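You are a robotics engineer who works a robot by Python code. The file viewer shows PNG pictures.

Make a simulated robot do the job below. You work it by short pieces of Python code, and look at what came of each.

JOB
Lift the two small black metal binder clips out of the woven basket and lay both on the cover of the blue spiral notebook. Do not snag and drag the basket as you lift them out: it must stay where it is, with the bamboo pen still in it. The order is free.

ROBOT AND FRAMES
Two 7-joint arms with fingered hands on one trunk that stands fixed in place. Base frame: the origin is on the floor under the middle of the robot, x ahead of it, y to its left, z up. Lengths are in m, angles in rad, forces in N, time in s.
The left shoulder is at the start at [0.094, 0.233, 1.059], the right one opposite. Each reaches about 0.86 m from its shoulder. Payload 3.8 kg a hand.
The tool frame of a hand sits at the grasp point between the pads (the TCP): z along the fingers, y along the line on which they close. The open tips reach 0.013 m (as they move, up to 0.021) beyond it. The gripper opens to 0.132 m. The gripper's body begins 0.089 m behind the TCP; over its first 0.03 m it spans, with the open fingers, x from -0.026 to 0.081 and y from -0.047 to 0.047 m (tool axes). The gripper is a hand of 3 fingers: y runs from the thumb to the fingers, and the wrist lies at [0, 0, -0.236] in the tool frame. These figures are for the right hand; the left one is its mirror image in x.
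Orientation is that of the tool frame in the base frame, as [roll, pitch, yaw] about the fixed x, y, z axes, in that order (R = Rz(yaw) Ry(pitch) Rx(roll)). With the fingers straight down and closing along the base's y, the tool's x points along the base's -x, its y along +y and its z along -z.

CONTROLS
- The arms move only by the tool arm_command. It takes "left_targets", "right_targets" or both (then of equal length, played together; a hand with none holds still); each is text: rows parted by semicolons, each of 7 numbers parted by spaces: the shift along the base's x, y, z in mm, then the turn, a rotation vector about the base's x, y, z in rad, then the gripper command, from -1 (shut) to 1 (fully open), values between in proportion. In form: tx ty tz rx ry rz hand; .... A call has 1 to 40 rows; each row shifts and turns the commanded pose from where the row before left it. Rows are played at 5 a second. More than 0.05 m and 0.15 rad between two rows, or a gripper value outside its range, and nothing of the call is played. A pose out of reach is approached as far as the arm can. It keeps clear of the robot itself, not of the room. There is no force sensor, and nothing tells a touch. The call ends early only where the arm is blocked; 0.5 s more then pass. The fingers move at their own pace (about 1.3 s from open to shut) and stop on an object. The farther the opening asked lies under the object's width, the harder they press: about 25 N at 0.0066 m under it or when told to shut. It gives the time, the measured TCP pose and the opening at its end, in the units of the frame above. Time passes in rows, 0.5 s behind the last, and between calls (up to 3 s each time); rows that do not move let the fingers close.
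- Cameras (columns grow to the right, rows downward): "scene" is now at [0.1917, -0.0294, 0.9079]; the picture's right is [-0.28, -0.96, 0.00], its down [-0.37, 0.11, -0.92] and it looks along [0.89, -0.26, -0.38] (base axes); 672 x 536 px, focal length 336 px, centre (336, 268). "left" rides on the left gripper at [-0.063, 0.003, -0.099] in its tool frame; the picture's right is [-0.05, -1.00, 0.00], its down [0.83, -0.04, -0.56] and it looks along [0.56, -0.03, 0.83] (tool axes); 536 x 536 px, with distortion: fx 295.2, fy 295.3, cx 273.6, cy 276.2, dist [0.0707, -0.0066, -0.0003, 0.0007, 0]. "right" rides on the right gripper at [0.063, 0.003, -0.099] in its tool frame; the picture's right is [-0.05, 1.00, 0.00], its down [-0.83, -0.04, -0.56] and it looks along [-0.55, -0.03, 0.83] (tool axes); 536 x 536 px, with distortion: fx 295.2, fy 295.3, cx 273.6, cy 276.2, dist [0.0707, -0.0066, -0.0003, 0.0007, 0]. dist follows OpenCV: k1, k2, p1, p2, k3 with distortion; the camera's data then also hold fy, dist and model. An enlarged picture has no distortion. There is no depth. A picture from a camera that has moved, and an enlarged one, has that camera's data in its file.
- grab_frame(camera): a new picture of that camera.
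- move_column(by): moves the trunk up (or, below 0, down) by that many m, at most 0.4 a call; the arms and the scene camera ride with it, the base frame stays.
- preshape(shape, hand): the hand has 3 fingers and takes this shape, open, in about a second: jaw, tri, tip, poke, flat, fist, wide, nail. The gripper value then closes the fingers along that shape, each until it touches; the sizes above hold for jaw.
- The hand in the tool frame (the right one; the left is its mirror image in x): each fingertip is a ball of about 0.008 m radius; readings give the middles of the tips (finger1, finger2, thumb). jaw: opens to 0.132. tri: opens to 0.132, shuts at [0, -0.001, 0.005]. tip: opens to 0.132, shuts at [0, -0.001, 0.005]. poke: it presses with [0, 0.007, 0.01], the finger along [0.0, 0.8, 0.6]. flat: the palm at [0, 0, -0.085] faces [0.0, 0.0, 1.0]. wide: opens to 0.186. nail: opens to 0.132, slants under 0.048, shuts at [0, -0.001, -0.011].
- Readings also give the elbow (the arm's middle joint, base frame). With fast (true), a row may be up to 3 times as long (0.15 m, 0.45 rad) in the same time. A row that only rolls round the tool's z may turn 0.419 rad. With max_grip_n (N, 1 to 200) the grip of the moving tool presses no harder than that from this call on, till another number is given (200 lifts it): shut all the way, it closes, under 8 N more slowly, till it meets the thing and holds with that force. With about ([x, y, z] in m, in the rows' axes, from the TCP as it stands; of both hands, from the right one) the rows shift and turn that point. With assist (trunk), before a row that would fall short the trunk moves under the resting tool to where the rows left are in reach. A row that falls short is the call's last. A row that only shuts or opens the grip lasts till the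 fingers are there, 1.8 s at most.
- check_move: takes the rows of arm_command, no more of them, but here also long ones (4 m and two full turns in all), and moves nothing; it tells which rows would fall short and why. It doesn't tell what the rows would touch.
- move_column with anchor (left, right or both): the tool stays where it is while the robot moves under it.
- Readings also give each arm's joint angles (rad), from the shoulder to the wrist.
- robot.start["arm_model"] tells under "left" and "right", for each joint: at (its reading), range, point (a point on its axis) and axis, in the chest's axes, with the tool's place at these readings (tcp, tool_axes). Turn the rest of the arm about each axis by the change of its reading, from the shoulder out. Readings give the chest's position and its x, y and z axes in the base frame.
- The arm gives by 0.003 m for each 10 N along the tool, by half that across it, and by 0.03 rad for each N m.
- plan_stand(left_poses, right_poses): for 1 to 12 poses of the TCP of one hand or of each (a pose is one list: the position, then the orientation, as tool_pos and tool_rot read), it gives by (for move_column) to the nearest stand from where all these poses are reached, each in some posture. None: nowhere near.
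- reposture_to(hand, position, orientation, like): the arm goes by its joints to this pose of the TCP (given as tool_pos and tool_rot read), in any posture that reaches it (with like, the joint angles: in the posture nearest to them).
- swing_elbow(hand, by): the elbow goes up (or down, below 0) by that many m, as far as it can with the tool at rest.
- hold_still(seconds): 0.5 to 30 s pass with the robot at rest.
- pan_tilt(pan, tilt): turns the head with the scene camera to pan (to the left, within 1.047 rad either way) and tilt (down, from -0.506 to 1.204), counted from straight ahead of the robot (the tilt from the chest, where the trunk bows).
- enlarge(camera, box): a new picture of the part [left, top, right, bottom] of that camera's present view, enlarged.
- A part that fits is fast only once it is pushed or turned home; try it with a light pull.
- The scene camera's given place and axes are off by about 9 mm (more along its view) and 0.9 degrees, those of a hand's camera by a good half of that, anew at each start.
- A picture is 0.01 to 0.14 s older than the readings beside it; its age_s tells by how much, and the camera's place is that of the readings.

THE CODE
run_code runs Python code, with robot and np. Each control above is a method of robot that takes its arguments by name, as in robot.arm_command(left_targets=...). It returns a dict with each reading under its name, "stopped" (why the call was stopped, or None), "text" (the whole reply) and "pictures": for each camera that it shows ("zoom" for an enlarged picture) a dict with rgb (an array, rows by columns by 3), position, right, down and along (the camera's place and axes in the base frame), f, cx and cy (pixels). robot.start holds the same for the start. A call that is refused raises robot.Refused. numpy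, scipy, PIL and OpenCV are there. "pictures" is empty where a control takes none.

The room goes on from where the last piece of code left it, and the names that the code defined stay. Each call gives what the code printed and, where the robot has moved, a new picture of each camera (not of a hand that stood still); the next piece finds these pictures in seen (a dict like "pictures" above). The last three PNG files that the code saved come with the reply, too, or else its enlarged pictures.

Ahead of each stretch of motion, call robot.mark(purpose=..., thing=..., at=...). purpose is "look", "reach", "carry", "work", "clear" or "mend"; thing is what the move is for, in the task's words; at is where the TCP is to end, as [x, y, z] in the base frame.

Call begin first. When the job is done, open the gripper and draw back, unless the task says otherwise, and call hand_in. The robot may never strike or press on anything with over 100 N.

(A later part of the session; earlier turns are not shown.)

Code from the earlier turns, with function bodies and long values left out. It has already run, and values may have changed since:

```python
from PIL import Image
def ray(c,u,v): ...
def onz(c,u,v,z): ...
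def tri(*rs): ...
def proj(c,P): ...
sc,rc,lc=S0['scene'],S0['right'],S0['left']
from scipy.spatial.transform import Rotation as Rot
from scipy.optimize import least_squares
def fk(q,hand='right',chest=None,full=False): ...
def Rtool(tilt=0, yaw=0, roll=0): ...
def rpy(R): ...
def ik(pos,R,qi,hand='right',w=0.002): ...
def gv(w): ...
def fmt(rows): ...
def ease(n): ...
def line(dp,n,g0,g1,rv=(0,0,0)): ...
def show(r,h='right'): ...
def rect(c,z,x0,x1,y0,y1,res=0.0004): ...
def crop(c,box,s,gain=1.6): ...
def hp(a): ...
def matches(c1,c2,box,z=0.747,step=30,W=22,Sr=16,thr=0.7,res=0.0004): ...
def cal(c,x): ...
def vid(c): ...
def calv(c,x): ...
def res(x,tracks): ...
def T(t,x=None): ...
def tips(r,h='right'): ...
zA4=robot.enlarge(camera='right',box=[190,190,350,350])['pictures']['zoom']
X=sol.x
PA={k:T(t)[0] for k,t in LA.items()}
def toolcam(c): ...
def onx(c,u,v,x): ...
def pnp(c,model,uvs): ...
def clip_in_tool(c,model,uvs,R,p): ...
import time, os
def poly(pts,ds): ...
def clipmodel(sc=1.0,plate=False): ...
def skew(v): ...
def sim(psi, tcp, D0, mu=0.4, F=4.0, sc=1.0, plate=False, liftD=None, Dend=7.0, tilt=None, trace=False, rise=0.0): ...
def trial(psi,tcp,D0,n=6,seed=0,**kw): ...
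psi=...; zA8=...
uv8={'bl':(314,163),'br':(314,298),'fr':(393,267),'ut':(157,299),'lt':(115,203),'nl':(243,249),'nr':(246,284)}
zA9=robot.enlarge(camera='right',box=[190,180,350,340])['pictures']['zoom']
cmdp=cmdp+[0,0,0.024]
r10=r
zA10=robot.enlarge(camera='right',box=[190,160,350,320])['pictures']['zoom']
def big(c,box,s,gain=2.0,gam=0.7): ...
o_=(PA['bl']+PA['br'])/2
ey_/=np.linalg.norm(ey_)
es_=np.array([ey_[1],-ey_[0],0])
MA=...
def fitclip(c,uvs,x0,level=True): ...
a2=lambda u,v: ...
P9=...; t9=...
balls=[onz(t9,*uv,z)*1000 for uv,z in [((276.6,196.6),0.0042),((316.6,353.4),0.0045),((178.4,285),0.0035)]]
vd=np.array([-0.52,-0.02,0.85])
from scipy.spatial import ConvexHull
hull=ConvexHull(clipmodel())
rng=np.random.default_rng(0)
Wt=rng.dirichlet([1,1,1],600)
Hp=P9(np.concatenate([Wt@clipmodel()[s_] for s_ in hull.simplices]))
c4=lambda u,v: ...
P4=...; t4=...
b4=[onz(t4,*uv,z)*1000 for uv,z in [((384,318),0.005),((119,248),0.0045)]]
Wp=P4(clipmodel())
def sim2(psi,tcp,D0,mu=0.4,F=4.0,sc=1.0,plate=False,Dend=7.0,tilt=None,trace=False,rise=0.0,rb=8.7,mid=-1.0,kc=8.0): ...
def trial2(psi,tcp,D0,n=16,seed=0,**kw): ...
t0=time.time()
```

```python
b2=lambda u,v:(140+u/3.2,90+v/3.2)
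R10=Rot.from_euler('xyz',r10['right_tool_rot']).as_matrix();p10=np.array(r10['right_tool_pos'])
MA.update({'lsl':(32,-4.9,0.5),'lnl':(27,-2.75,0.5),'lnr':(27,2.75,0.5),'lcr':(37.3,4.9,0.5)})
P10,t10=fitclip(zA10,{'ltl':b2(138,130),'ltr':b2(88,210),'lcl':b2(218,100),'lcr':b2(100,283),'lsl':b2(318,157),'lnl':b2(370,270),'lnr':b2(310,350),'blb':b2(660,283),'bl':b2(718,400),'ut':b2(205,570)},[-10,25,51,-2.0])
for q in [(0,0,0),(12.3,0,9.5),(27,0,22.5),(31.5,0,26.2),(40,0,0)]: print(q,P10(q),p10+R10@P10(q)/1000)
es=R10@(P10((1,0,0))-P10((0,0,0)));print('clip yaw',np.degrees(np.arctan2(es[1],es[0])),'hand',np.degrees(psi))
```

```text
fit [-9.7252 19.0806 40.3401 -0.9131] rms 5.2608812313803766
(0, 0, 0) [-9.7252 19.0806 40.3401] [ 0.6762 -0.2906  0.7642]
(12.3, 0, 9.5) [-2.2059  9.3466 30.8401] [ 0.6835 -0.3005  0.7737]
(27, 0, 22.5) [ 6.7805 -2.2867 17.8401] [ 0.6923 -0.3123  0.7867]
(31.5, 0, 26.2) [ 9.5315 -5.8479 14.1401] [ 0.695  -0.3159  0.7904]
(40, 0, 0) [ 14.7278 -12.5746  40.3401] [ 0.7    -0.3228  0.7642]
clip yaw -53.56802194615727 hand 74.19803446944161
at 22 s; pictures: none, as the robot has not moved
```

```python
uv10={'ltl':b2(138,130),'ltr':b2(88,210),'lcl':b2(218,100),'lcr':b2(100,283),'lsl':b2(318,157),'lnl':b2(370,270),'lnr':b2(310,350),'blb':b2(660,283),'bl':b2(718,400),'ut':b2(205,570)}
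for x0 in ([-10,25,51,-1.0],[-5,20,30,-1.0]):
    P10,t10=fitclip(zA10,uv10,x0,level=False)
    for k,uv in uv10.items(): print(k,np.round(proj(t10,P10(MA[k])/1000)-uv,1),end='; ')
    print()
    for q in [(0,0,0),(12.3,0,9.5),(27,0,22.5),(31.5,0,26.2),(40,0,0)]: print(q,P10(q),p10+R10@P10(q)/1000)
u2={k:v for k,v in uv10.items() if k!='ut'}
P10b,_=fitclip(zA10,u2,[-10,25,51,-1.0],level=False)
print(proj(t10,P10b(MA['ut'])/1000),uv10['ut'])
for q in [(0,0,0),(12.3,0,9.5),(27,0,22.5),(31.5,0,26.2),(40,0,0)]: print(q,P10b(q),p10+R10@P10b(q)/1000)
z=robot.enlarge(camera='right',box=[225,175,315,265])['pictures']['zoom'];zA10b=z
Image.fromarray(big(z,(0,0,536,536),2,1.4)).save('a.png')
```

```text
fit [-10.119   19.5982  45.4609  -0.9374  -0.1324  -0.0301] rms 2.6355426375879567
ltl [-2.7  0.1]; ltr [-0.9 -3.9]; lcl [-1.9  5.2]; lcr [ 2.3 -3.6]; lsl [-2.8  6.1]; lnl [ 1.2 -1.5]; lnr [ 0.8 -0.6]; blb [ 2.2 -1.7]; bl [0.9 1.9]; ut [ 0.8 -1.9]; 
(0, 0, 0) [-10.119   19.5982  45.4609] [ 0.6758 -0.2901  0.759 ]
(12.3, 0, 9.5) [-4.0417  9.1617 35.679 ] [ 0.6842 -0.2988  0.7688]
(27, 0, 22.5) [ 3.017  -3.3999 22.3573] [ 0.6944 -0.309   0.7821]
(31.5, 0, 26.2) [ 5.2126 -7.2303 18.5562] [ 0.6975 -0.3121  0.7859]
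(40, 0, 0) [ 13.4802 -12.6762  44.2599] [ 0.7004 -0.3216  0.7603]
fit [-10.119   19.5982  45.4609  -0.9374  -0.1324  -0.0301] rms 2.6355426375880717
ltl [-2.7  0.1]; ltr [-0.9 -3.9]; lcl [-1.9  5.2]; lcr [ 2.3 -3.6]; lsl [-2.8  6.1]; lnl [ 1.2 -1.5]; lnr [ 0.8 -0.6]; blb [ 2.2 -1.7]; bl [0.9 1.9]; ut [ 0.8 -1.9]; 
(0, 0, 0) [-10.119   19.5982  45.4609] [ 0.6758 -0.2901  0.759 ]
(12.3, 0, 9.5) [-4.0417  9.1617 35.679 ] [ 0.6842 -0.2988  0.7688]
(27, 0, 22.5) [ 3.017  -3.3999 22.3573] [ 0.6944 -0.309   0.7821]
(31.5, 0, 26.2) [ 5.2126 -7.2303 18.5562] [ 0.6975 -0.3121  0.7859]
(40, 0, 0) [ 13.4802 -12.6762  44.2599] [ 0.7004 -0.3216  0.7603]
fit [-11.3457  18.9509  45.7995  -0.9122  -0.0319  -0.0088] rms 2.3644820820389136
[211.0692 250.3025] (204.0625, 268.125)
(0, 0, 0) [-11.3457  18.9509  45.7995] [ 0.6768 -0.2891  0.7587]
(12.3, 0, 9.5) [-4.1109  9.1033 36.1963] [ 0.6843 -0.2987  0.7683]
(27, 0, 22.5) [ 4.4853 -2.6865 23.0739] [ 0.6933 -0.3102  0.7814]
(31.5, 0, 26.2) [ 7.1253 -6.2921 19.3363] [ 0.6961 -0.3137  0.7852]
(40, 0, 0) [ 13.1281 -12.6862  45.447 ] [ 0.7005 -0.3213  0.7591]
at 22 s; pictures: a.png
```

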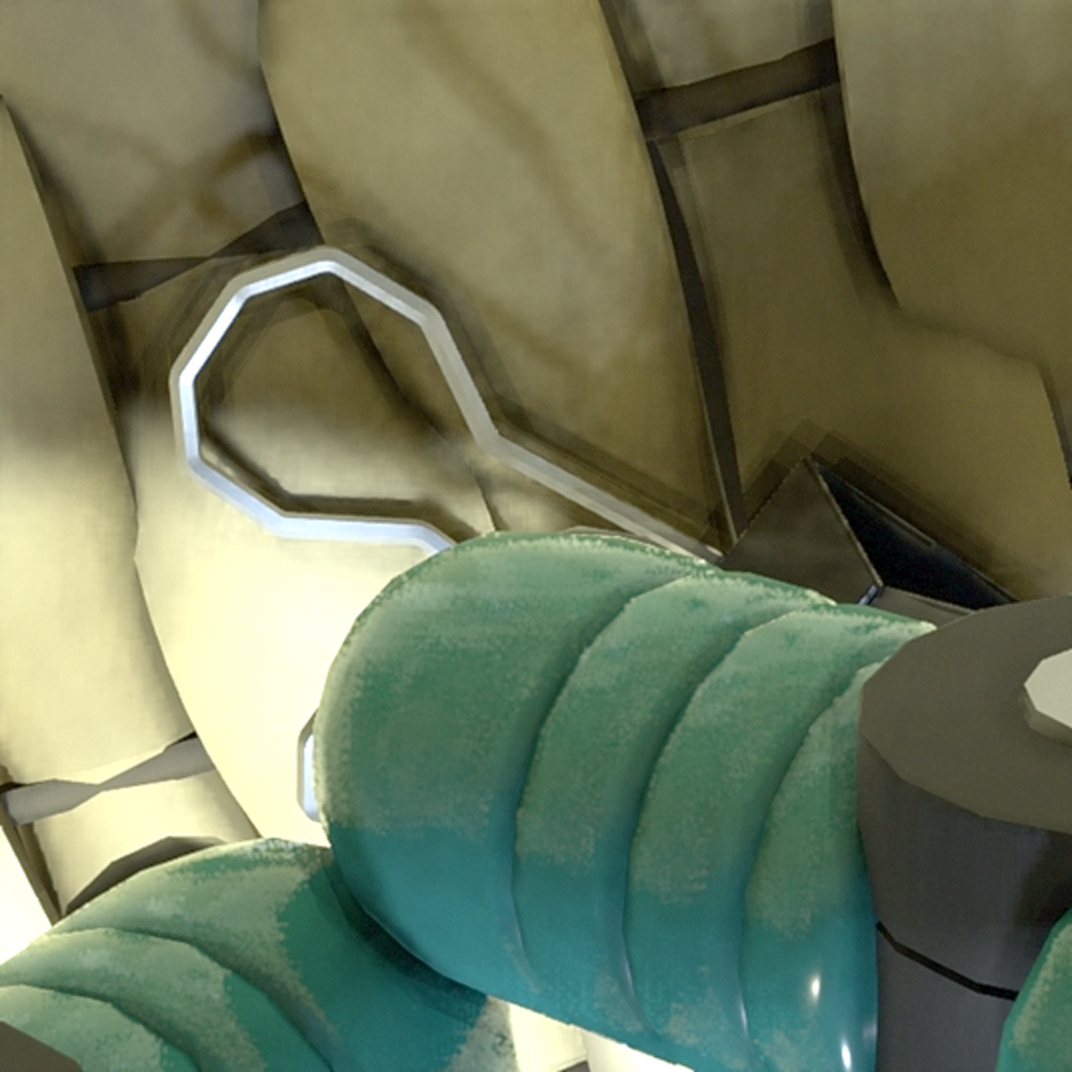

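```python
t=toolcam(zA10b);zfl=p10[2]-0.7541
W=lambda uv,h=0:(p10+R10@onz(t,uv[0]/2,uv[1]/2,zfl-h))
lv=[W(p) for p in [(182,380),(240,295),(192,462),(327,260),(280,525),(432,320),(425,530),(492,440)]]
for v in lv: print(v)
blb=W((812,458));bl=W((878,590),0.009);print('blb',blb,'bl',bl)
tipc=(lv[0]+lv[1])/2;shc=(lv[5]+lv[6])/2;print('tip',tipc,'dir',np.degrees(np.arctan2(*(tipc-shc)[[1,0]])),np.linalg.norm(tipc-shc),np.linalg.norm(lv[2]-lv[3]),np.linalg.norm(tipc-blb))
d=tipc-blb;yawA=np.arctan2(d[1],d[0])-np.arctan2(10.4,24.8);print('yaw',np.degrees(yawA))
esA=np.array([np.cos(yawA),np.sin(yawA),0]);eyA=np.array([-esA[1],esA[0],0]);oA=tipc-0.0401*esA;oA[2]=0.7536;print(oA)
print('pred ut',proj(t,R10.T@(oA+0.0315*esA+[0,0,0.0262]-p10))*2)
print('rel psi',np.degrees(psi-yawA))
t0=time.time()
for ps,tc_,kw in [(125,(24,-5,17),{}),(125,(24,-5,20),{}),(125,(24,-3,19),{}),(125,(24,-7,19),{}),(125,(27,-5,19),{}),(112,(23,-4,18),{})]:
    print(ps,tc_,kw,*trial2(np.radians(ps),tc_,40,seed=3,**kw),round(time.time()-t0))
```

```text
[ 0.7037 -0.3177  0.7541]
[ 0.6998 -0.3205  0.7541]
[ 0.7047 -0.3139  0.7541]
[ 0.6956 -0.3207  0.7541]
[ 0.702  -0.3098  0.7541]
[ 0.6921 -0.3167  0.7541]
[ 0.6958 -0.3075  0.7541]
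[ 0.6915 -0.3106  0.7541]
blb [ 0.678  -0.3053  0.7541] bl [ 0.6764 -0.3022  0.7631]
tip [ 0.7017 -0.3191  0.7541] dir -41.823093780556285 0.010417387507739842 0.011371400962236464 0.02746343100664998
yaw -52.9406562758695
[ 0.6776 -0.2871  0.7536]
pred ut [344.7688 690.1967]
rel psi 127.1386907453111
125 (24, -5, 17) {} 0111011101110111 12 [18. 44. 35.] 22
125 (24, -5, 20) {} 0111111101110111 13 [15. 51. 30.] 40
125 (24, -3, 19) {} 1111011101111111 14 [14. 47. 25.] 60
125 (24, -7, 19) {} 0001011110110001 8 [23. 51. 30.] 76
125 (27, -5, 19) {} 0001011100111001 8 [18. 52. 29.] 93
112 (23, -4, 18) {} 1111111111111111 16 [11. 48. 31.] 112
at 22 s; pictures: none, as the robot has not moved
```

```python
t0=time.time()
for ps,tc_,kw in [(110,(23,-3,17),{}),(110,(23,-4,19.5),{}),(110,(23,-5,17),{}),(110,(23,-4,15),{}),(100,(22,-2,16),{}),(90,(22,0,15),{}),(115,(23,-4,18),{})]:
    print(ps,tc_,kw,*trial2(np.radians(ps),tc_,40,n=24,seed=5,**kw),round(time.time()-t0))
```

```text
110 (23, -3, 17) {} 111110111111111100010111 19 [11. 46. 32.] 33
110 (23, -4, 19.5) {} 111101111111111101110111 21 [12. 49. 37.] 63
110 (23, -5, 17) {} 111111111111111111110111 23 [10. 49. 28.] 96
110 (23, -4, 15) {} 111111111111111111111111 24 [ 9. 38. 24.] 132
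100 (22, -2, 16) {} 000101111111111100110011 16 [ 7. 38. 29.] 165
90 (22, 0, 15) {} 111111111111111111111111 24 [ 2. 34. 13.] 209
115 (23, -4, 18) {} 111111111111111110110111 22 [11. 50. 29.] 239
at 22 s; pictures: none, as the robot has not moved
```

```python
robot.mark(purpose='mend',thing='first binder clip',at=[0.688,-0.308,0.773])
tgt=oA+0.023*esA-0.0045*eyA;tgt[2]=0.7728;psi_new=yawA+np.radians(110)
dp=tgt-p10;g=gv(0.0265)
fx=np.array([0.25,0.4,0.35,0,0,0,0]);fz=np.array([0,0.06,0.16,0.28,0.28,0.16,0.06])
rows=[[dp[0]*1000*a,dp[1]*1000*a,dp[2]*1000*b,0,0,(psi_new-psi)*a,g] for a,b in zip(fx,fz)]
print(dp,psi_new-psi)
r=robot.arm_command(right_targets=fmt(rows));show(r);r11=r;cmdp=cmdp+dp;psi=psi_new
zA11=robot.enlarge(camera='right',box=[190,180,350,340])['pictures']['zoom']
Image.fromarray(big(zA11,(0,0,536,536),2,1.4)).save('a.png')
```

```text
[-0.0042 -0.003  -0.0317] -0.29912658298675965
stopped None t 23.8
  tool_pos [0.6874, -0.3082, 0.7705]
  tool_rot [-3.142, -0.001, -2.146]
  width 0.0254
  shape jaw
  fingertips [[0.0127, 0.0219, 0.0062], [-0.0116, 0.0212, 0.0051], [-0.0004, -0.0226, 0.0043]]
  joint angles [1.813, 0.864, -1.15, 0.726, -1.667, 1.534, 0.829]
at 24 s; pictures: scene, right, a.png
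```

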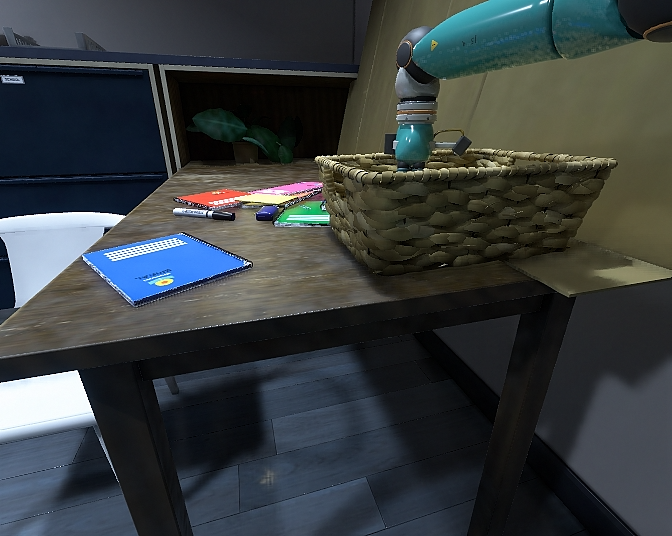

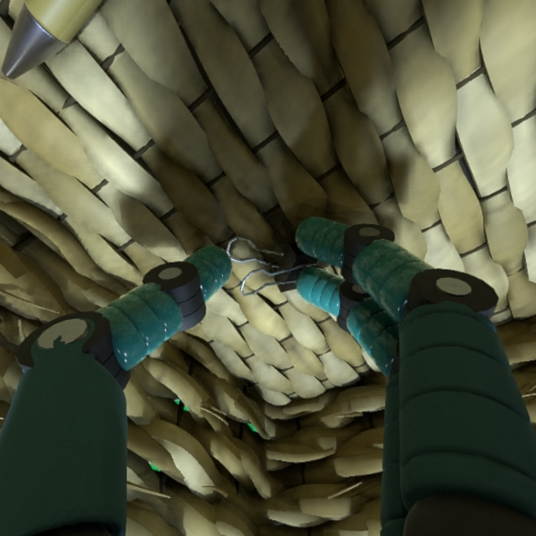

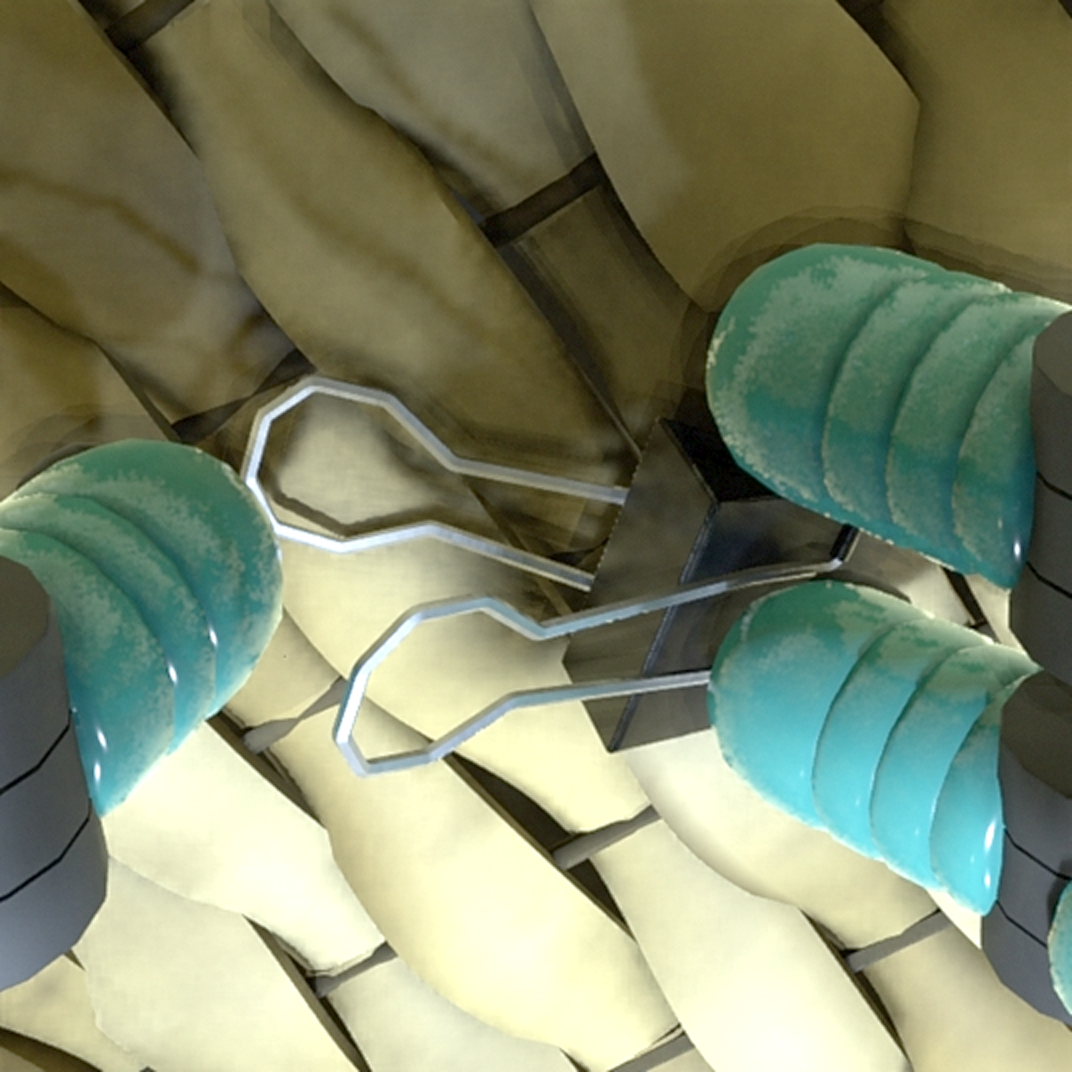

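```python
h=lambda u,v:(u/2,v/2)
MA['brb']=(15.3,10.4,0.8)
uv11={'bl':h(718,502),'br':h(612,750),'blb':h(666,420),'brb':h(563,662),'ut':h(350,708),'lt':h(256,447),'nl':h(542,632),'nr':h(510,703)}
P11,t11=fitclip(zA11,uv11,[-12,20,18,-1.2])
bs=[onz(t11,*uv,z)*1000 for uv,z in [(h(835,372),0.005),(h(827,697),0.005),(h(153,568),0.0042)]];print(bs)
o=P11((0,0,0));B=np.array([P11(e)-o for e in np.eye(3)])
print('balls in clip frame',[B@(b-o) for b in bs]);tcl=B@(np.array([0.5,-1,5.0])-o);eyc=B@[0,1,0];rel=np.arctan2(-eyc[0],eyc[1]);print(tcl,np.degrees(rel))
t0=time.time()
for d in [(0,0,0),(0,0,1.5),(0,0,3.5),(0,-1.5,2)]:
    print(d,*trial2(rel,tcl+d,43,n=16,seed=7,F=8),round(time.time()-t0))
```

```text
fit [-10.5324  20.1981  16.503   -1.2112] rms 1.585396296264356
[array([12.7831, 19.2254,  5.    ]), array([-10.6325,  19.5099,   5.    ]), array([  1.5923, -22.5876,   4.2   ])]
balls in clip frame [array([  9.1144, -21.4822,  11.503 ]), array([ 0.609 ,  0.3359, 11.503 ]), array([44.3158,  3.7054, 12.303 ])]
[23.7244 -2.868  11.503 ] 110.60132922353868
(0, 0, 0) 0111111101110111 13 [ 5. 27. 29.] 25
(0, 0, 1.5) 1111111101110111 14 [ 4. 32. 28.] 48
(0, 0, 3.5) 0011111101111111 13 [ 3. 35. 28.] 71
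(0, -1.5, 2) 1111011111111111 15 [ 8. 30. 15.] 93
at 24 s; pictures: none, as the robot has not moved
```

```python
t0=time.time()
for tc_ in [(23.7,-5,13.5),(23.7,-5,15.5),(22.5,-5,14.5),(23.7,-6.2,14.5),(23.7,-5,17.5)]:
    print(tc_,*trial2(rel,tc_,43,n=24,seed=11,F=8),round(time.time()-t0))
```

```text
(23.7, -5, 13.5) 111111110111111111110111 22 [ 7. 31. 13.] 38
(23.7, -5, 15.5) 111111111111111111110111 23 [ 9. 42. 20.] 74
(22.5, -5, 14.5) 111111110111111101110111 21 [ 6. 31. 16.] 109
(23.7, -6.2, 14.5) 011110111111011111000111 18 [ 8. 36. 15.] 144
(23.7, -5, 17.5) 011101111111111101110111 20 [ 9. 49. 33.] 175
at 24 s; pictures: none, as the robot has not moved
```

```python
g=gv(0.0265)
rows=[[-1.4,-1.0,3.0,0,0,0,g],[0,0,0,0,0,0,g],[0,0,0,0,0,0,-1],[0,0,0,0,0,0,-1]]
r=robot.arm_command(right_targets=fmt(rows),max_grip_n=8);show(r);cmdp=cmdp+[-0.0014,-0.001,0.003];r12=r
zA12=robot.enlarge(camera='right',box=[190,180,350,340])['pictures']['zoom']
Image.fromarray(big(zA12,(0,0,536,536),2,1.4)).save('a.png')
```

```text
stopped None t 25.9
  tool_pos [0.6859, -0.3094, 0.7756]
  tool_rot [-3.142, -0.002, -2.141]
  width 0.0039
  shape jaw
  fingertips [[0.0116, 0.005, 0.004], [-0.0119, 0.0093, 0.0042], [0.0003, -0.0069, 0.0025]]
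  joint angles [1.815, 0.88, -1.148, 0.75, -1.665, 1.543, 0.84]
at 26 s; pictures: scene, right, a.png
```

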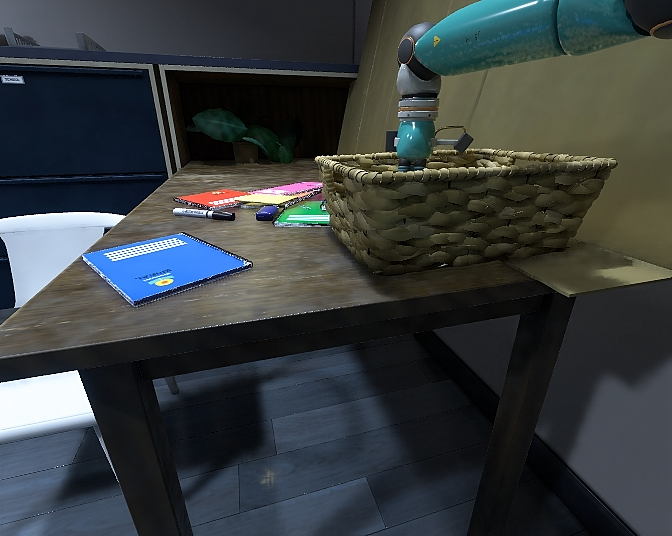

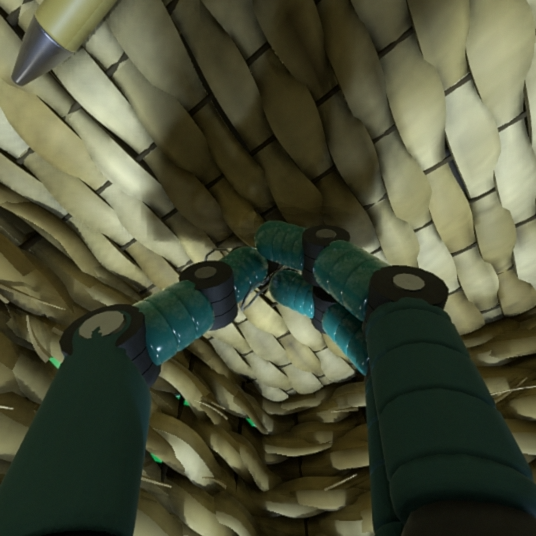

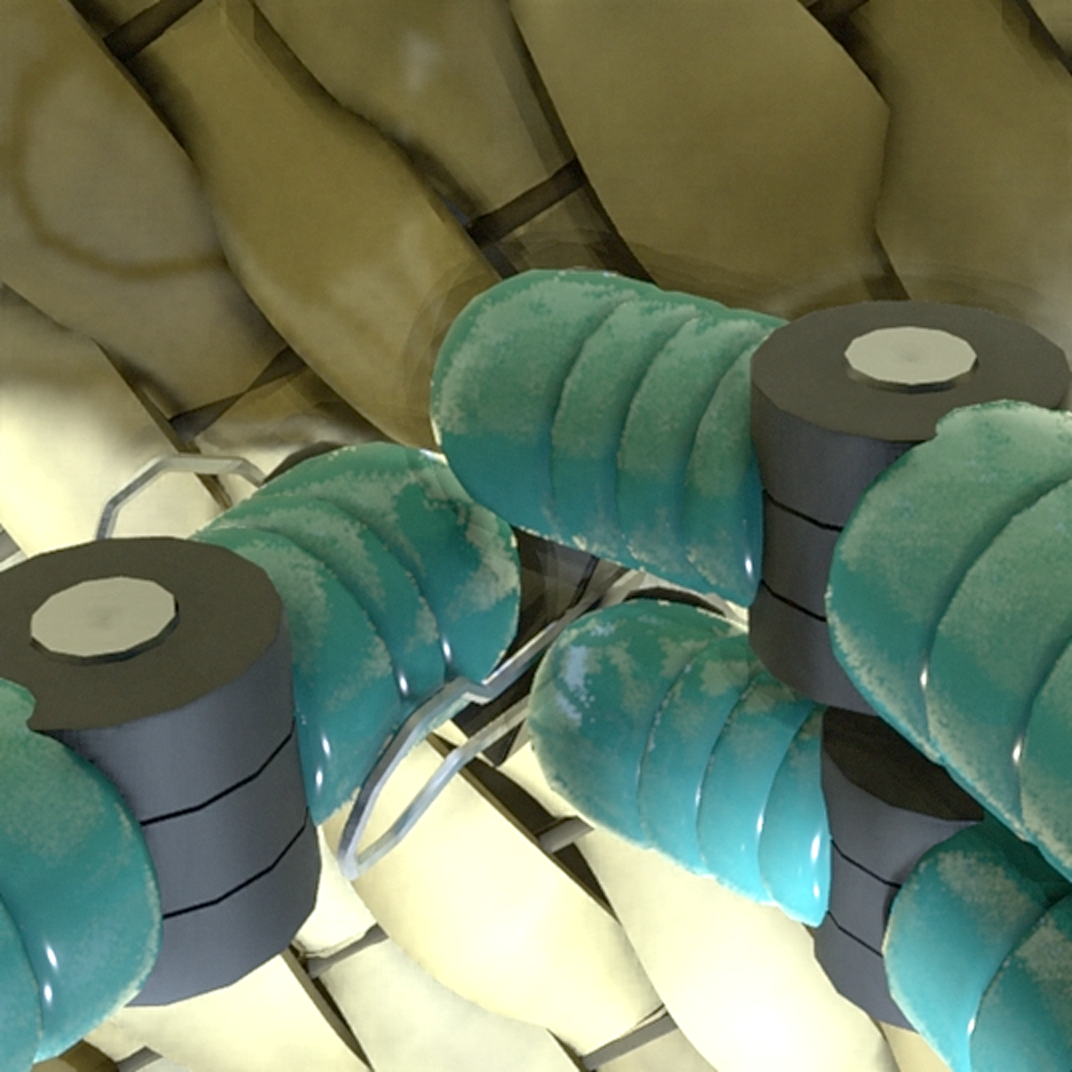

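```python
robot.mark(purpose='carry',thing='first binder clip',at=[0.62,0.07,0.78])
rows=[[0,0,dz,0,0,0,-1] for dz in (3,5,8,8,8)]
r=robot.arm_command(right_targets=fmt(rows));show(r);cmdp=cmdp+[0,0,0.032];r13=r
zA13=robot.enlarge(camera='right',box=[190,180,350,340])['pictures']['zoom']
Image.fromarray(big(zA13,(0,0,536,536),2,1.4)).save('a.png')
```

```text
stopped None t 27.5
  tool_pos [0.6874, -0.3106, 0.8047]
  tool_rot [-3.142, -0.002, -2.141]
  width 0.0
  shape jaw
  fingertips [[0.012, 0.002, 0.0053], [-0.0116, 0.0063, 0.0053], [0.0003, -0.0069, 0.0025]]
  joint angles [1.862, 0.894, -1.143, 0.749, -1.658, 1.593, 0.836]
at 28 s; pictures: scene, right, a.png
```

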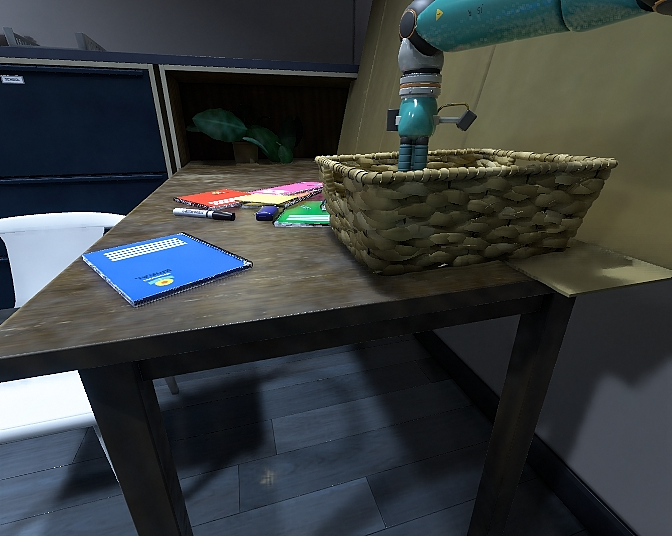

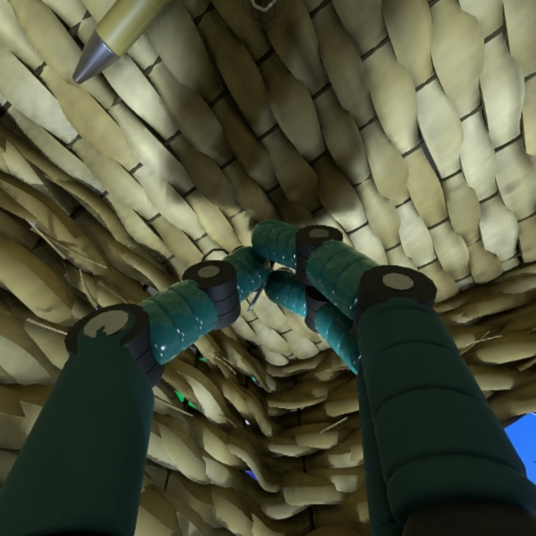

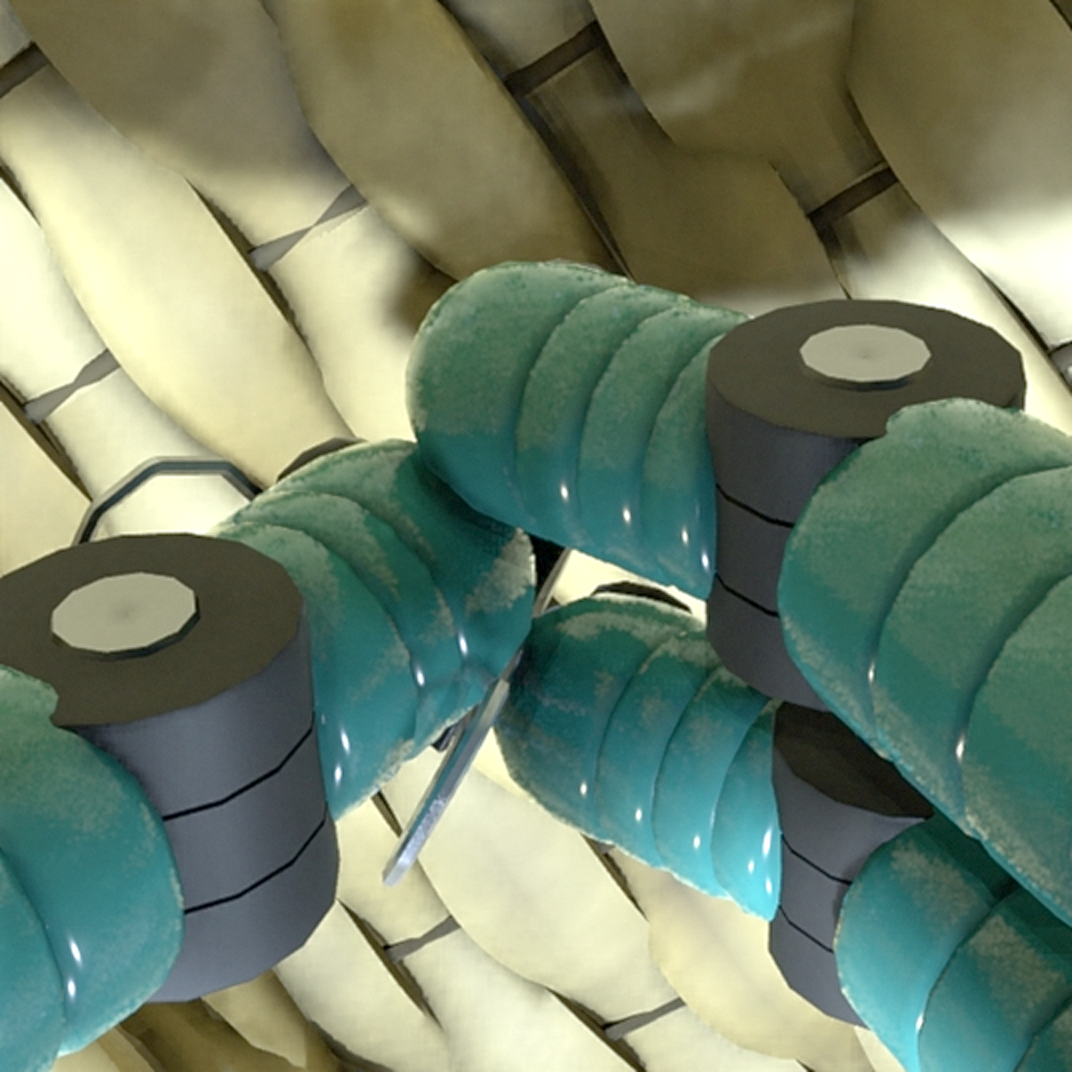

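```python
from scipy.interpolate import PchipInterpolator
def path(wps,n,g,dpsi=0,ps=(0.15,0.9),gfun=None):
    wps=np.array(wps);d=np.r_[0,np.cumsum(np.linalg.norm(np.diff(wps,axis=0),axis=1))];d/=d[-1]
    f=PchipInterpolator(d,wps);s=np.linspace(0,1,n+1);e=0.3*s+0.7*(3*s**2-2*s**3);Pp=f(e)
    u=np.clip((s-ps[0])/(ps[1]-ps[0]),0,1);a=dpsi*(0.6*u+0.4*(3*u**2-2*u**3))
    return [list((Pp[i+1]-Pp[i])*1000)+[0,0,a[i+1]-a[i],g if gfun is None else gfun(s[i+1])] for i in range(n)],Pp
p13=np.array(r13['right_tool_pos'])
robot.mark(purpose='carry',thing='first binder clip',at=[0.618,0.08,0.775])
psi_new=np.radians(100)
rows,Pp=path([p13,[0.682,-0.305,0.87],[0.67,-0.265,0.92],[0.645,-0.17,0.932],[0.625,-0.06,0.915],[0.619,0.035,0.865],[0.618,0.075,0.81]],20,-1,psi_new-psi)
print(Pp,np.linalg.norm(np.array(rows)[:,:3],axis=1).max())
c=robot.check_move(right_targets=fmt(rows)+'; 0 5 -40 0 0 0 -1');print(c['text'])
if 'every row' in c['text']:
    r=robot.arm_command(right_targets=fmt(rows));show(r);r14=r;psi=psi_new
    zs14=robot.enlarge(camera='scene',box=[70,150,280,320])['pictures']['zoom']
```

```text
[[ 0.6874 -0.3106  0.8047]
 [ 0.687  -0.3104  0.816 ]
 [ 0.686  -0.3096  0.8321]
 [ 0.6842 -0.3077  0.8515]
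 [ 0.6816 -0.3044  0.8727]
 [ 0.6773 -0.2917  0.8978]
 [ 0.6712 -0.2694  0.9182]
 [ 0.6639 -0.2434  0.9251]
 [ 0.6549 -0.2105  0.9298]
 [ 0.6462 -0.1754  0.932 ]
 [ 0.6388 -0.1413  0.9304]
 [ 0.6318 -0.1068  0.9254]
 [ 0.6265 -0.0735  0.9183]
 [ 0.6235 -0.0423  0.9097]
 [ 0.6214 -0.0124  0.8966]
 [ 0.6199  0.0137  0.8812]
 [ 0.619   0.0344  0.8655]
 [ 0.6185  0.05    0.8494]
 [ 0.6182  0.0617  0.8334]
 [ 0.618   0.0699  0.8197]
 [ 0.618   0.075   0.81  ]] 36.22676931260566
every row is in reach
right fingertips at the last pose, as now bent (base frame): [[0.616, 0.069, 0.767], [0.608, 0.092, 0.767], [0.624, 0.083, 0.769]]
stopped None t 32.2
  tool_pos [0.6182, 0.0763, 0.8129]
  tool_rot [-3.139, -0.001, -1.396]
  width 0.0
  shape jaw
  fingertips [[0.012, 0.002, 0.0053], [-0.0122, 0.006, 0.0052], [0.0001, -0.0066, 0.0034]]
  joint angles [2.084, 0.202, -1.215, 0.621, -1.676, 1.593, 0.682]
at 32 s; pictures: scene, right, 082_zoom.png
```

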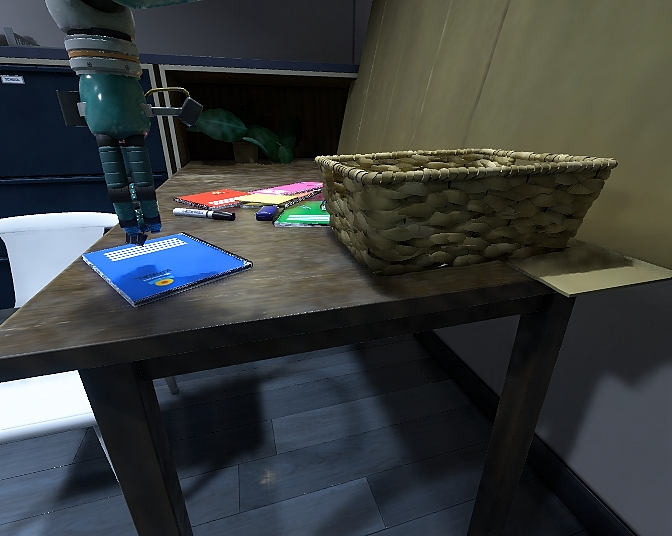

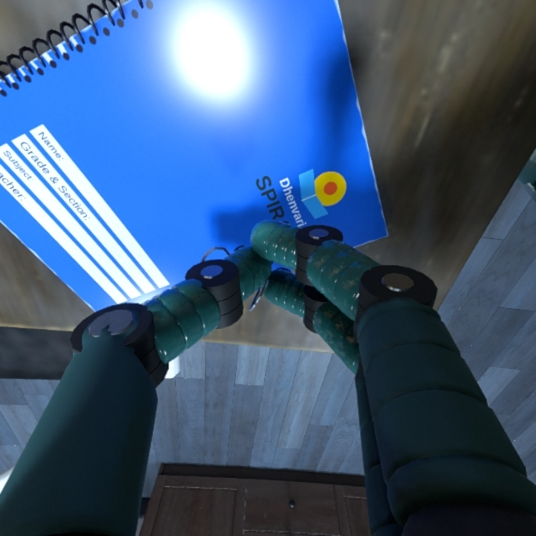

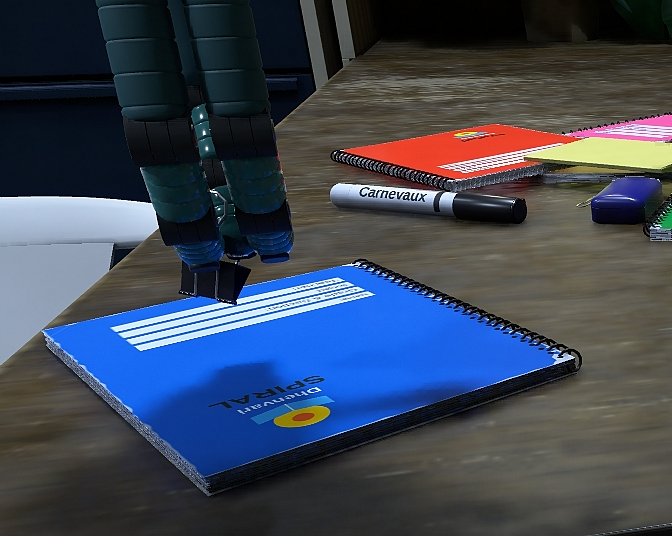

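```python
rc14=seen['right'];c14=cal(rc14,X[:6])
zl=robot.enlarge(camera='right',box=[290,150,400,260])['pictures']['zoom']
zc=robot.enlarge(camera='scene',box=[95,195,207,285])['pictures']['zoom']
Image.fromarray(zl['rgb']).save('a.png');Image.fromarray(big(zc,(0,0,672,536),1.6,1.5)).save('b.png')
t14=tips(r14);print(t14,[proj(zc,t)*1.6 for t in t14])
print('logo',tri(ray(c14,330,188),ray(zs14,301,417)),tri(ray(c14,330,188),ray(lc,268,12)),tri(ray(zs14,301,417),ray(lc,268,12)))
print('corner',tri(ray(c14,387,236),ray(zs14,205,477)),tri(ray(c14,387,236),ray(lc,243,67)),tri(ray(zs14,205,477),ray(lc,243,67)))
```

```text
[array([0.6183, 0.0641, 0.8076]), array([0.6102, 0.0873, 0.8077]), array([0.6247, 0.0773, 0.8095])] [array([586.2437, 252.952 ]), array([357.8435, 283.0843]), array([474.9424, 232.7719])]
logo (array([0.5858, 0.0617, 0.7437]), [0.0003, 0.0003]) (array([0.5875, 0.0598, 0.7502]), [0.0004, 0.0004]) (array([0.5883, 0.0614, 0.7429]), [0.0012, 0.0012])
corner (array([0.544 , 0.085 , 0.7441]), [0.001, 0.001]) (array([0.5475, 0.0829, 0.7518]), [0.0002, 0.0002]) (array([0.5475, 0.0845, 0.7421]), [0.0006, 0.0006])
at 32 s; pictures: a.png, b.png
```

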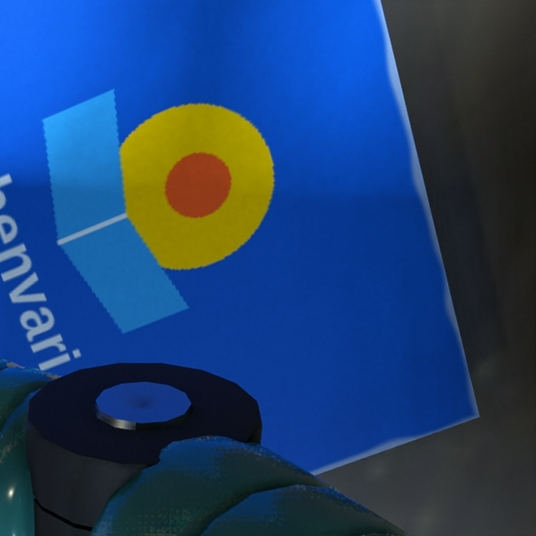

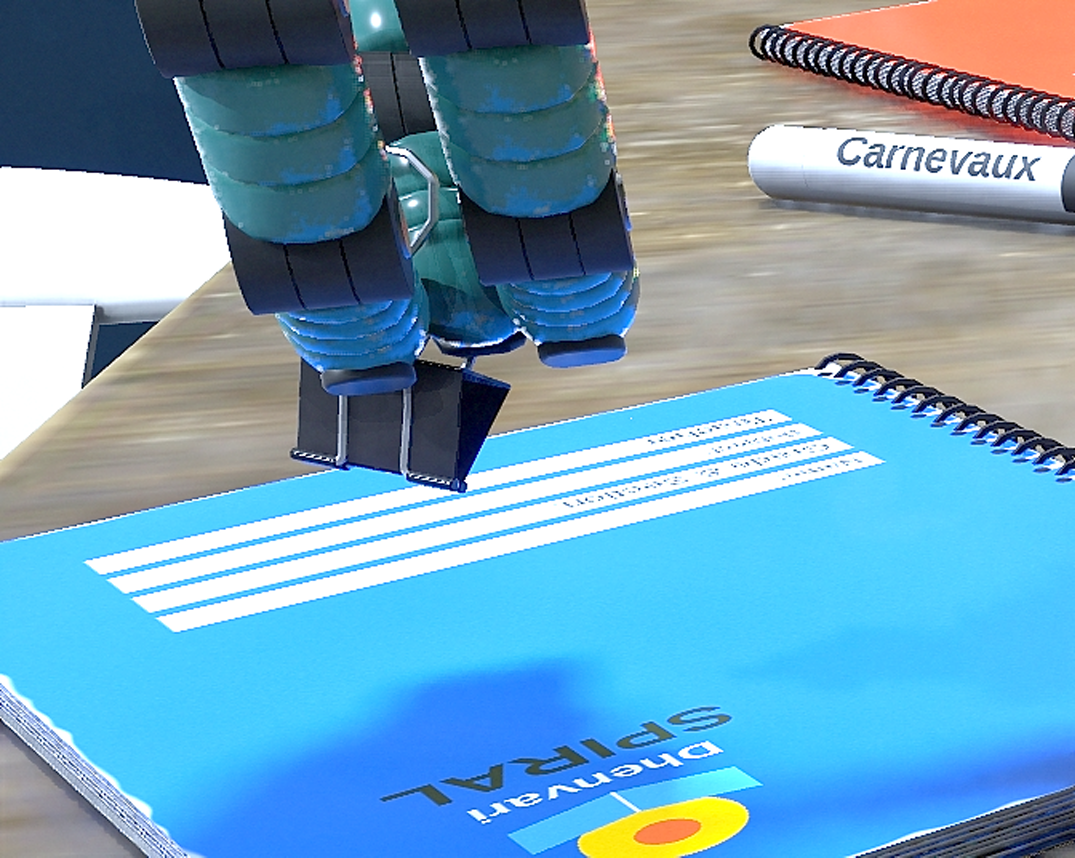

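```python
rows=[[1,0,-9,0,0,0,-1],[1,0,-11,0,0,0,-1],[1,0,-8,0,0,0,-1],[0,0,-4.5,0,0,0,-1],[0,0,-2.5,0,0,0,-1]]
r=robot.arm_command(right_targets=fmt(rows));show(r);r15=r
zc2=robot.enlarge(camera='scene',box=[95,210,207,300])['pictures']['zoom']
zl2=robot.enlarge(camera='right',box=[200,100,420,320])['pictures']['zoom']
Image.fromarray(zl2['rgb']).save('a.png');Image.fromarray(big(zc2,(0,0,672,536),1.6,1.3)).save('b.png')
```

```text
stopped None t 33.7
  tool_pos [0.6193, 0.0757, 0.7767]
  tool_rot [-3.142, 0.0, -1.392]
  width 0.0
  shape jaw
  fingertips [[0.012, 0.002, 0.0053], [-0.0122, 0.006, 0.0052], [0.0001, -0.0066, 0.0034]]
  joint angles [2.039, 0.164, -1.236, 0.56, -1.691, 1.536, 0.648]
at 34 s; pictures: scene, right, a.png, b.png
```

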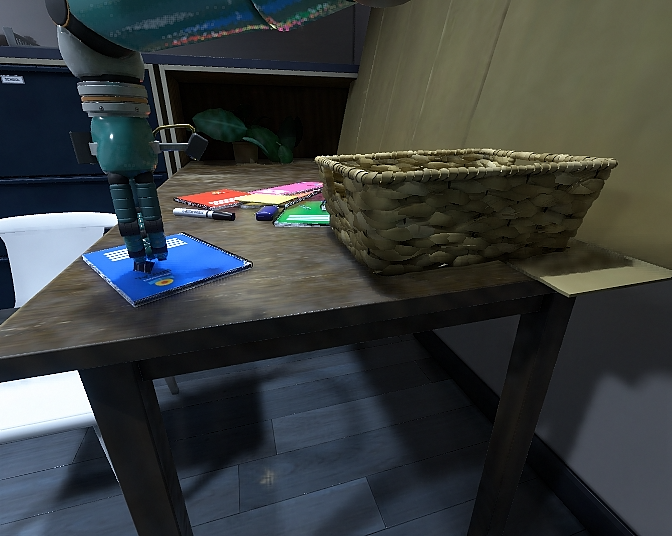

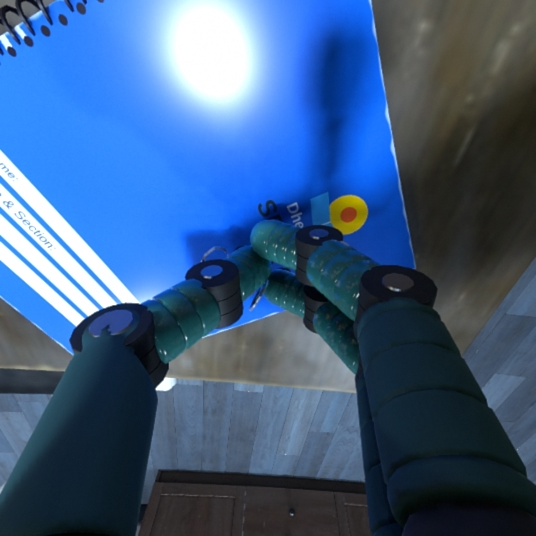

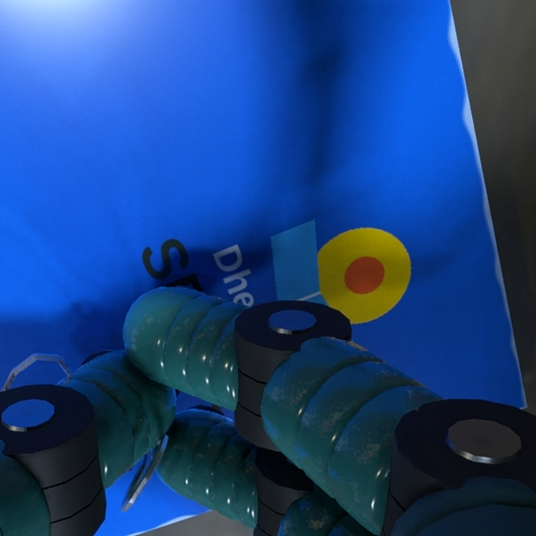

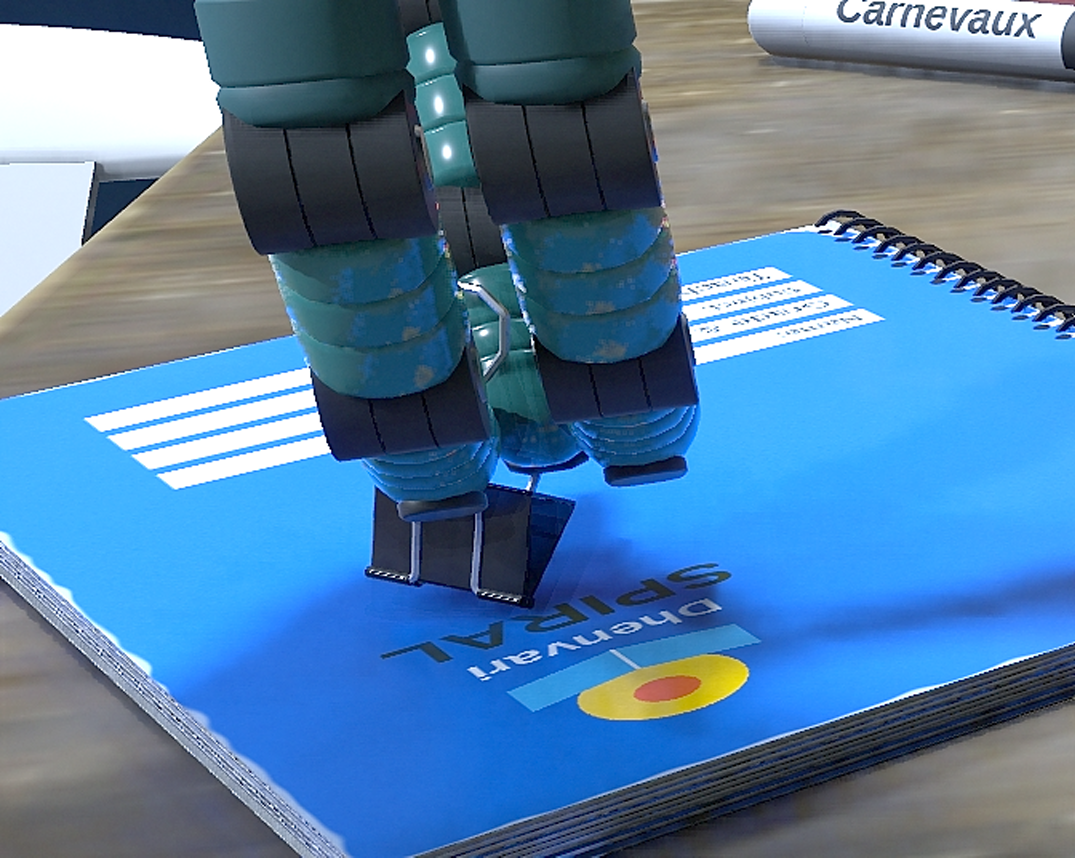

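```python
c15=cal(seen['right'],X[:6]);zl2c=cal(zl2,X[:6])
print('logo',tri(ray(cal(zl,X[:6]),198,185),ray(zl2c,364,275)))
print('lip on plane',onz(zc2,527/1.6,603/1.6,0.7437),onz(zc2,368/1.6,575/1.6,0.7437),'logo',onz(zc2,667/1.6,688/1.6,0.7437))
robot.mark(purpose='clear',thing='first binder clip',at=[0.619,0.076,0.776])
rows=[[0,0,-1 if i==0 else 0,0,0,0,gv(w)] for i,w in enumerate((0.005,0.012,0.022,0.035,0.05,0.065,0.075))]
r=robot.arm_command(right_targets=fmt(rows));show(r);r16=r
zc3=robot.enlarge(camera='scene',box=[95,210,207,300])['pictures']['zoom']
Image.fromarray(big(zc3,(0,0,672,536),1.6,1.3)).save('b.png')
```

```text
logo (array([0.5907, 0.0533, 0.7692]), [0.0011, 0.0011])
lip on plane [0.6195 0.0831 0.7437] [0.6357 0.1051 0.7437] logo [0.586  0.0613 0.7437]
stopped None t 37.3
  tool_pos [0.6193, 0.0756, 0.7768]
  tool_rot [3.141, 0.001, -1.394]
  width 0.0727
  shape jaw
  fingertips [[0.0129, 0.0445, 0.0044], [-0.0121, 0.0449, 0.0049], [-0.0003, -0.0458, 0.0036]]
  joint angles [2.039, 0.164, -1.236, 0.56, -1.691, 1.536, 0.648]
at 37 s; pictures: scene, right, b.png
```

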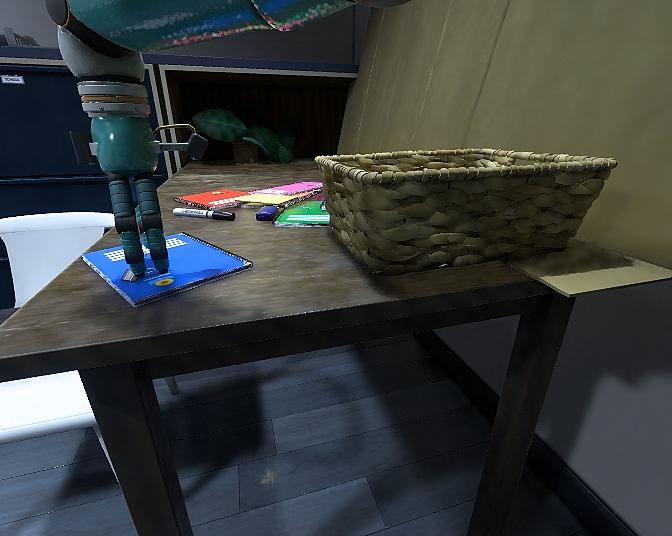

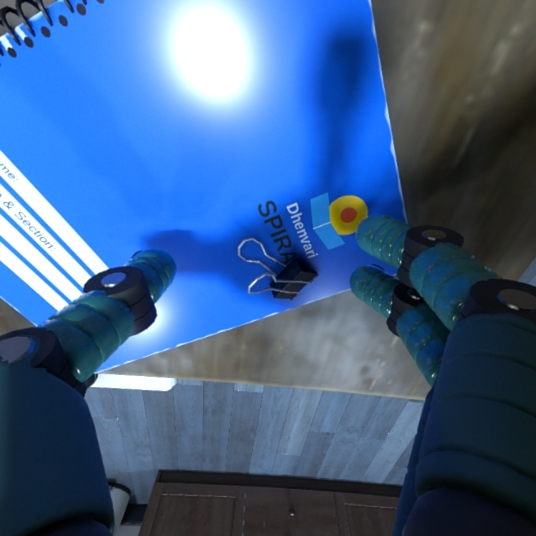

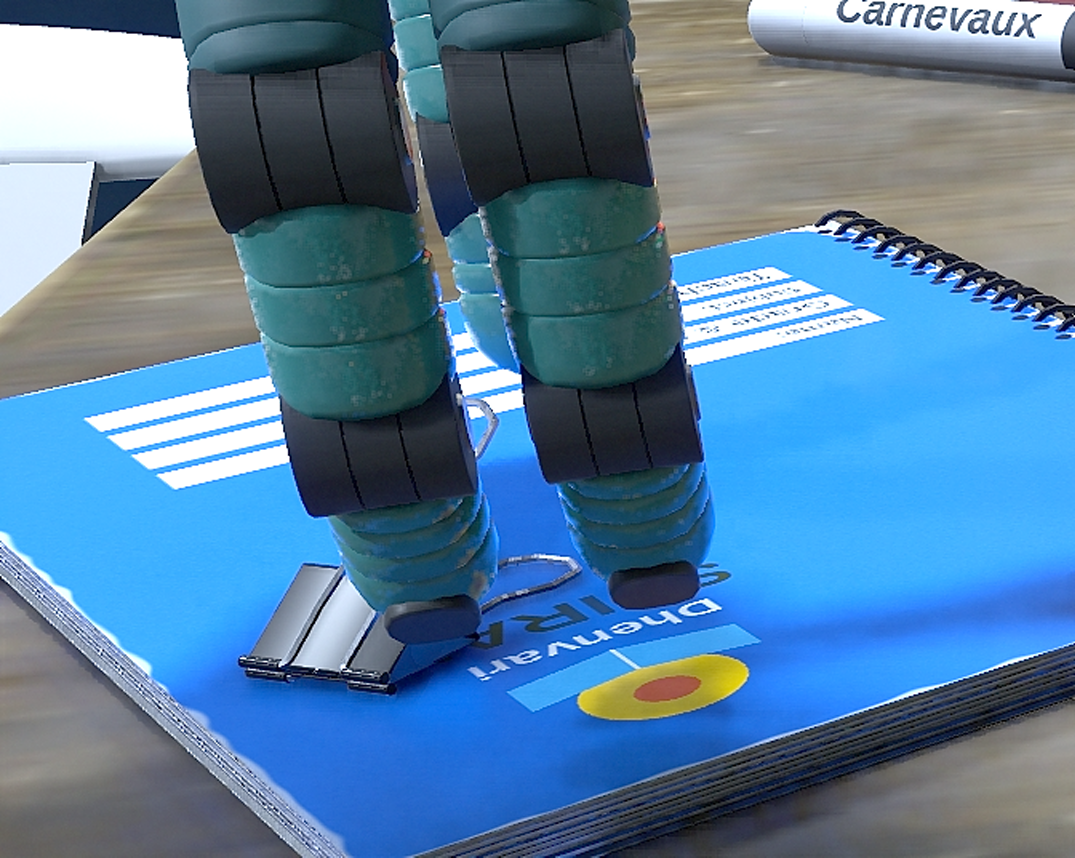

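```python
zA16=robot.enlarge(camera='right',box=[225,215,335,325])['pictures']['zoom']
Image.fromarray(big(zA16,(0,0,536,536),2,1.2)).save('a.png')
t0=time.time()
for ps,tc_ in [(70,(22,4.6,13)),(70,(22,4.6,15)),(70,(22,4.6,17)),(65,(22.5,4.8,15)),(60,(22.5,5,16))]:
    print(ps,tc_,*trial2(np.radians(ps),tc_,43,n=24,seed=11,F=8,sc=0.925),round(time.time()-t0))
```

```text
70 (22, 4.6, 13) 111111110111111101110111 21 [ 8. 29. 23.] 39
70 (22, 4.6, 15) 111111110111111101110111 21 [10. 37. 31.] 72
70 (22, 4.6, 17) 011111011111111111110111 21 [12. 45. 32.] 105
65 (22.5, 4.8, 15) 111111110111111101110111 21 [ 7. 38. 22.] 142
60 (22.5, 5, 16) 111111110111111111111111 23 [ 9. 42. 20.] 179
at 37 s; pictures: a.png
```

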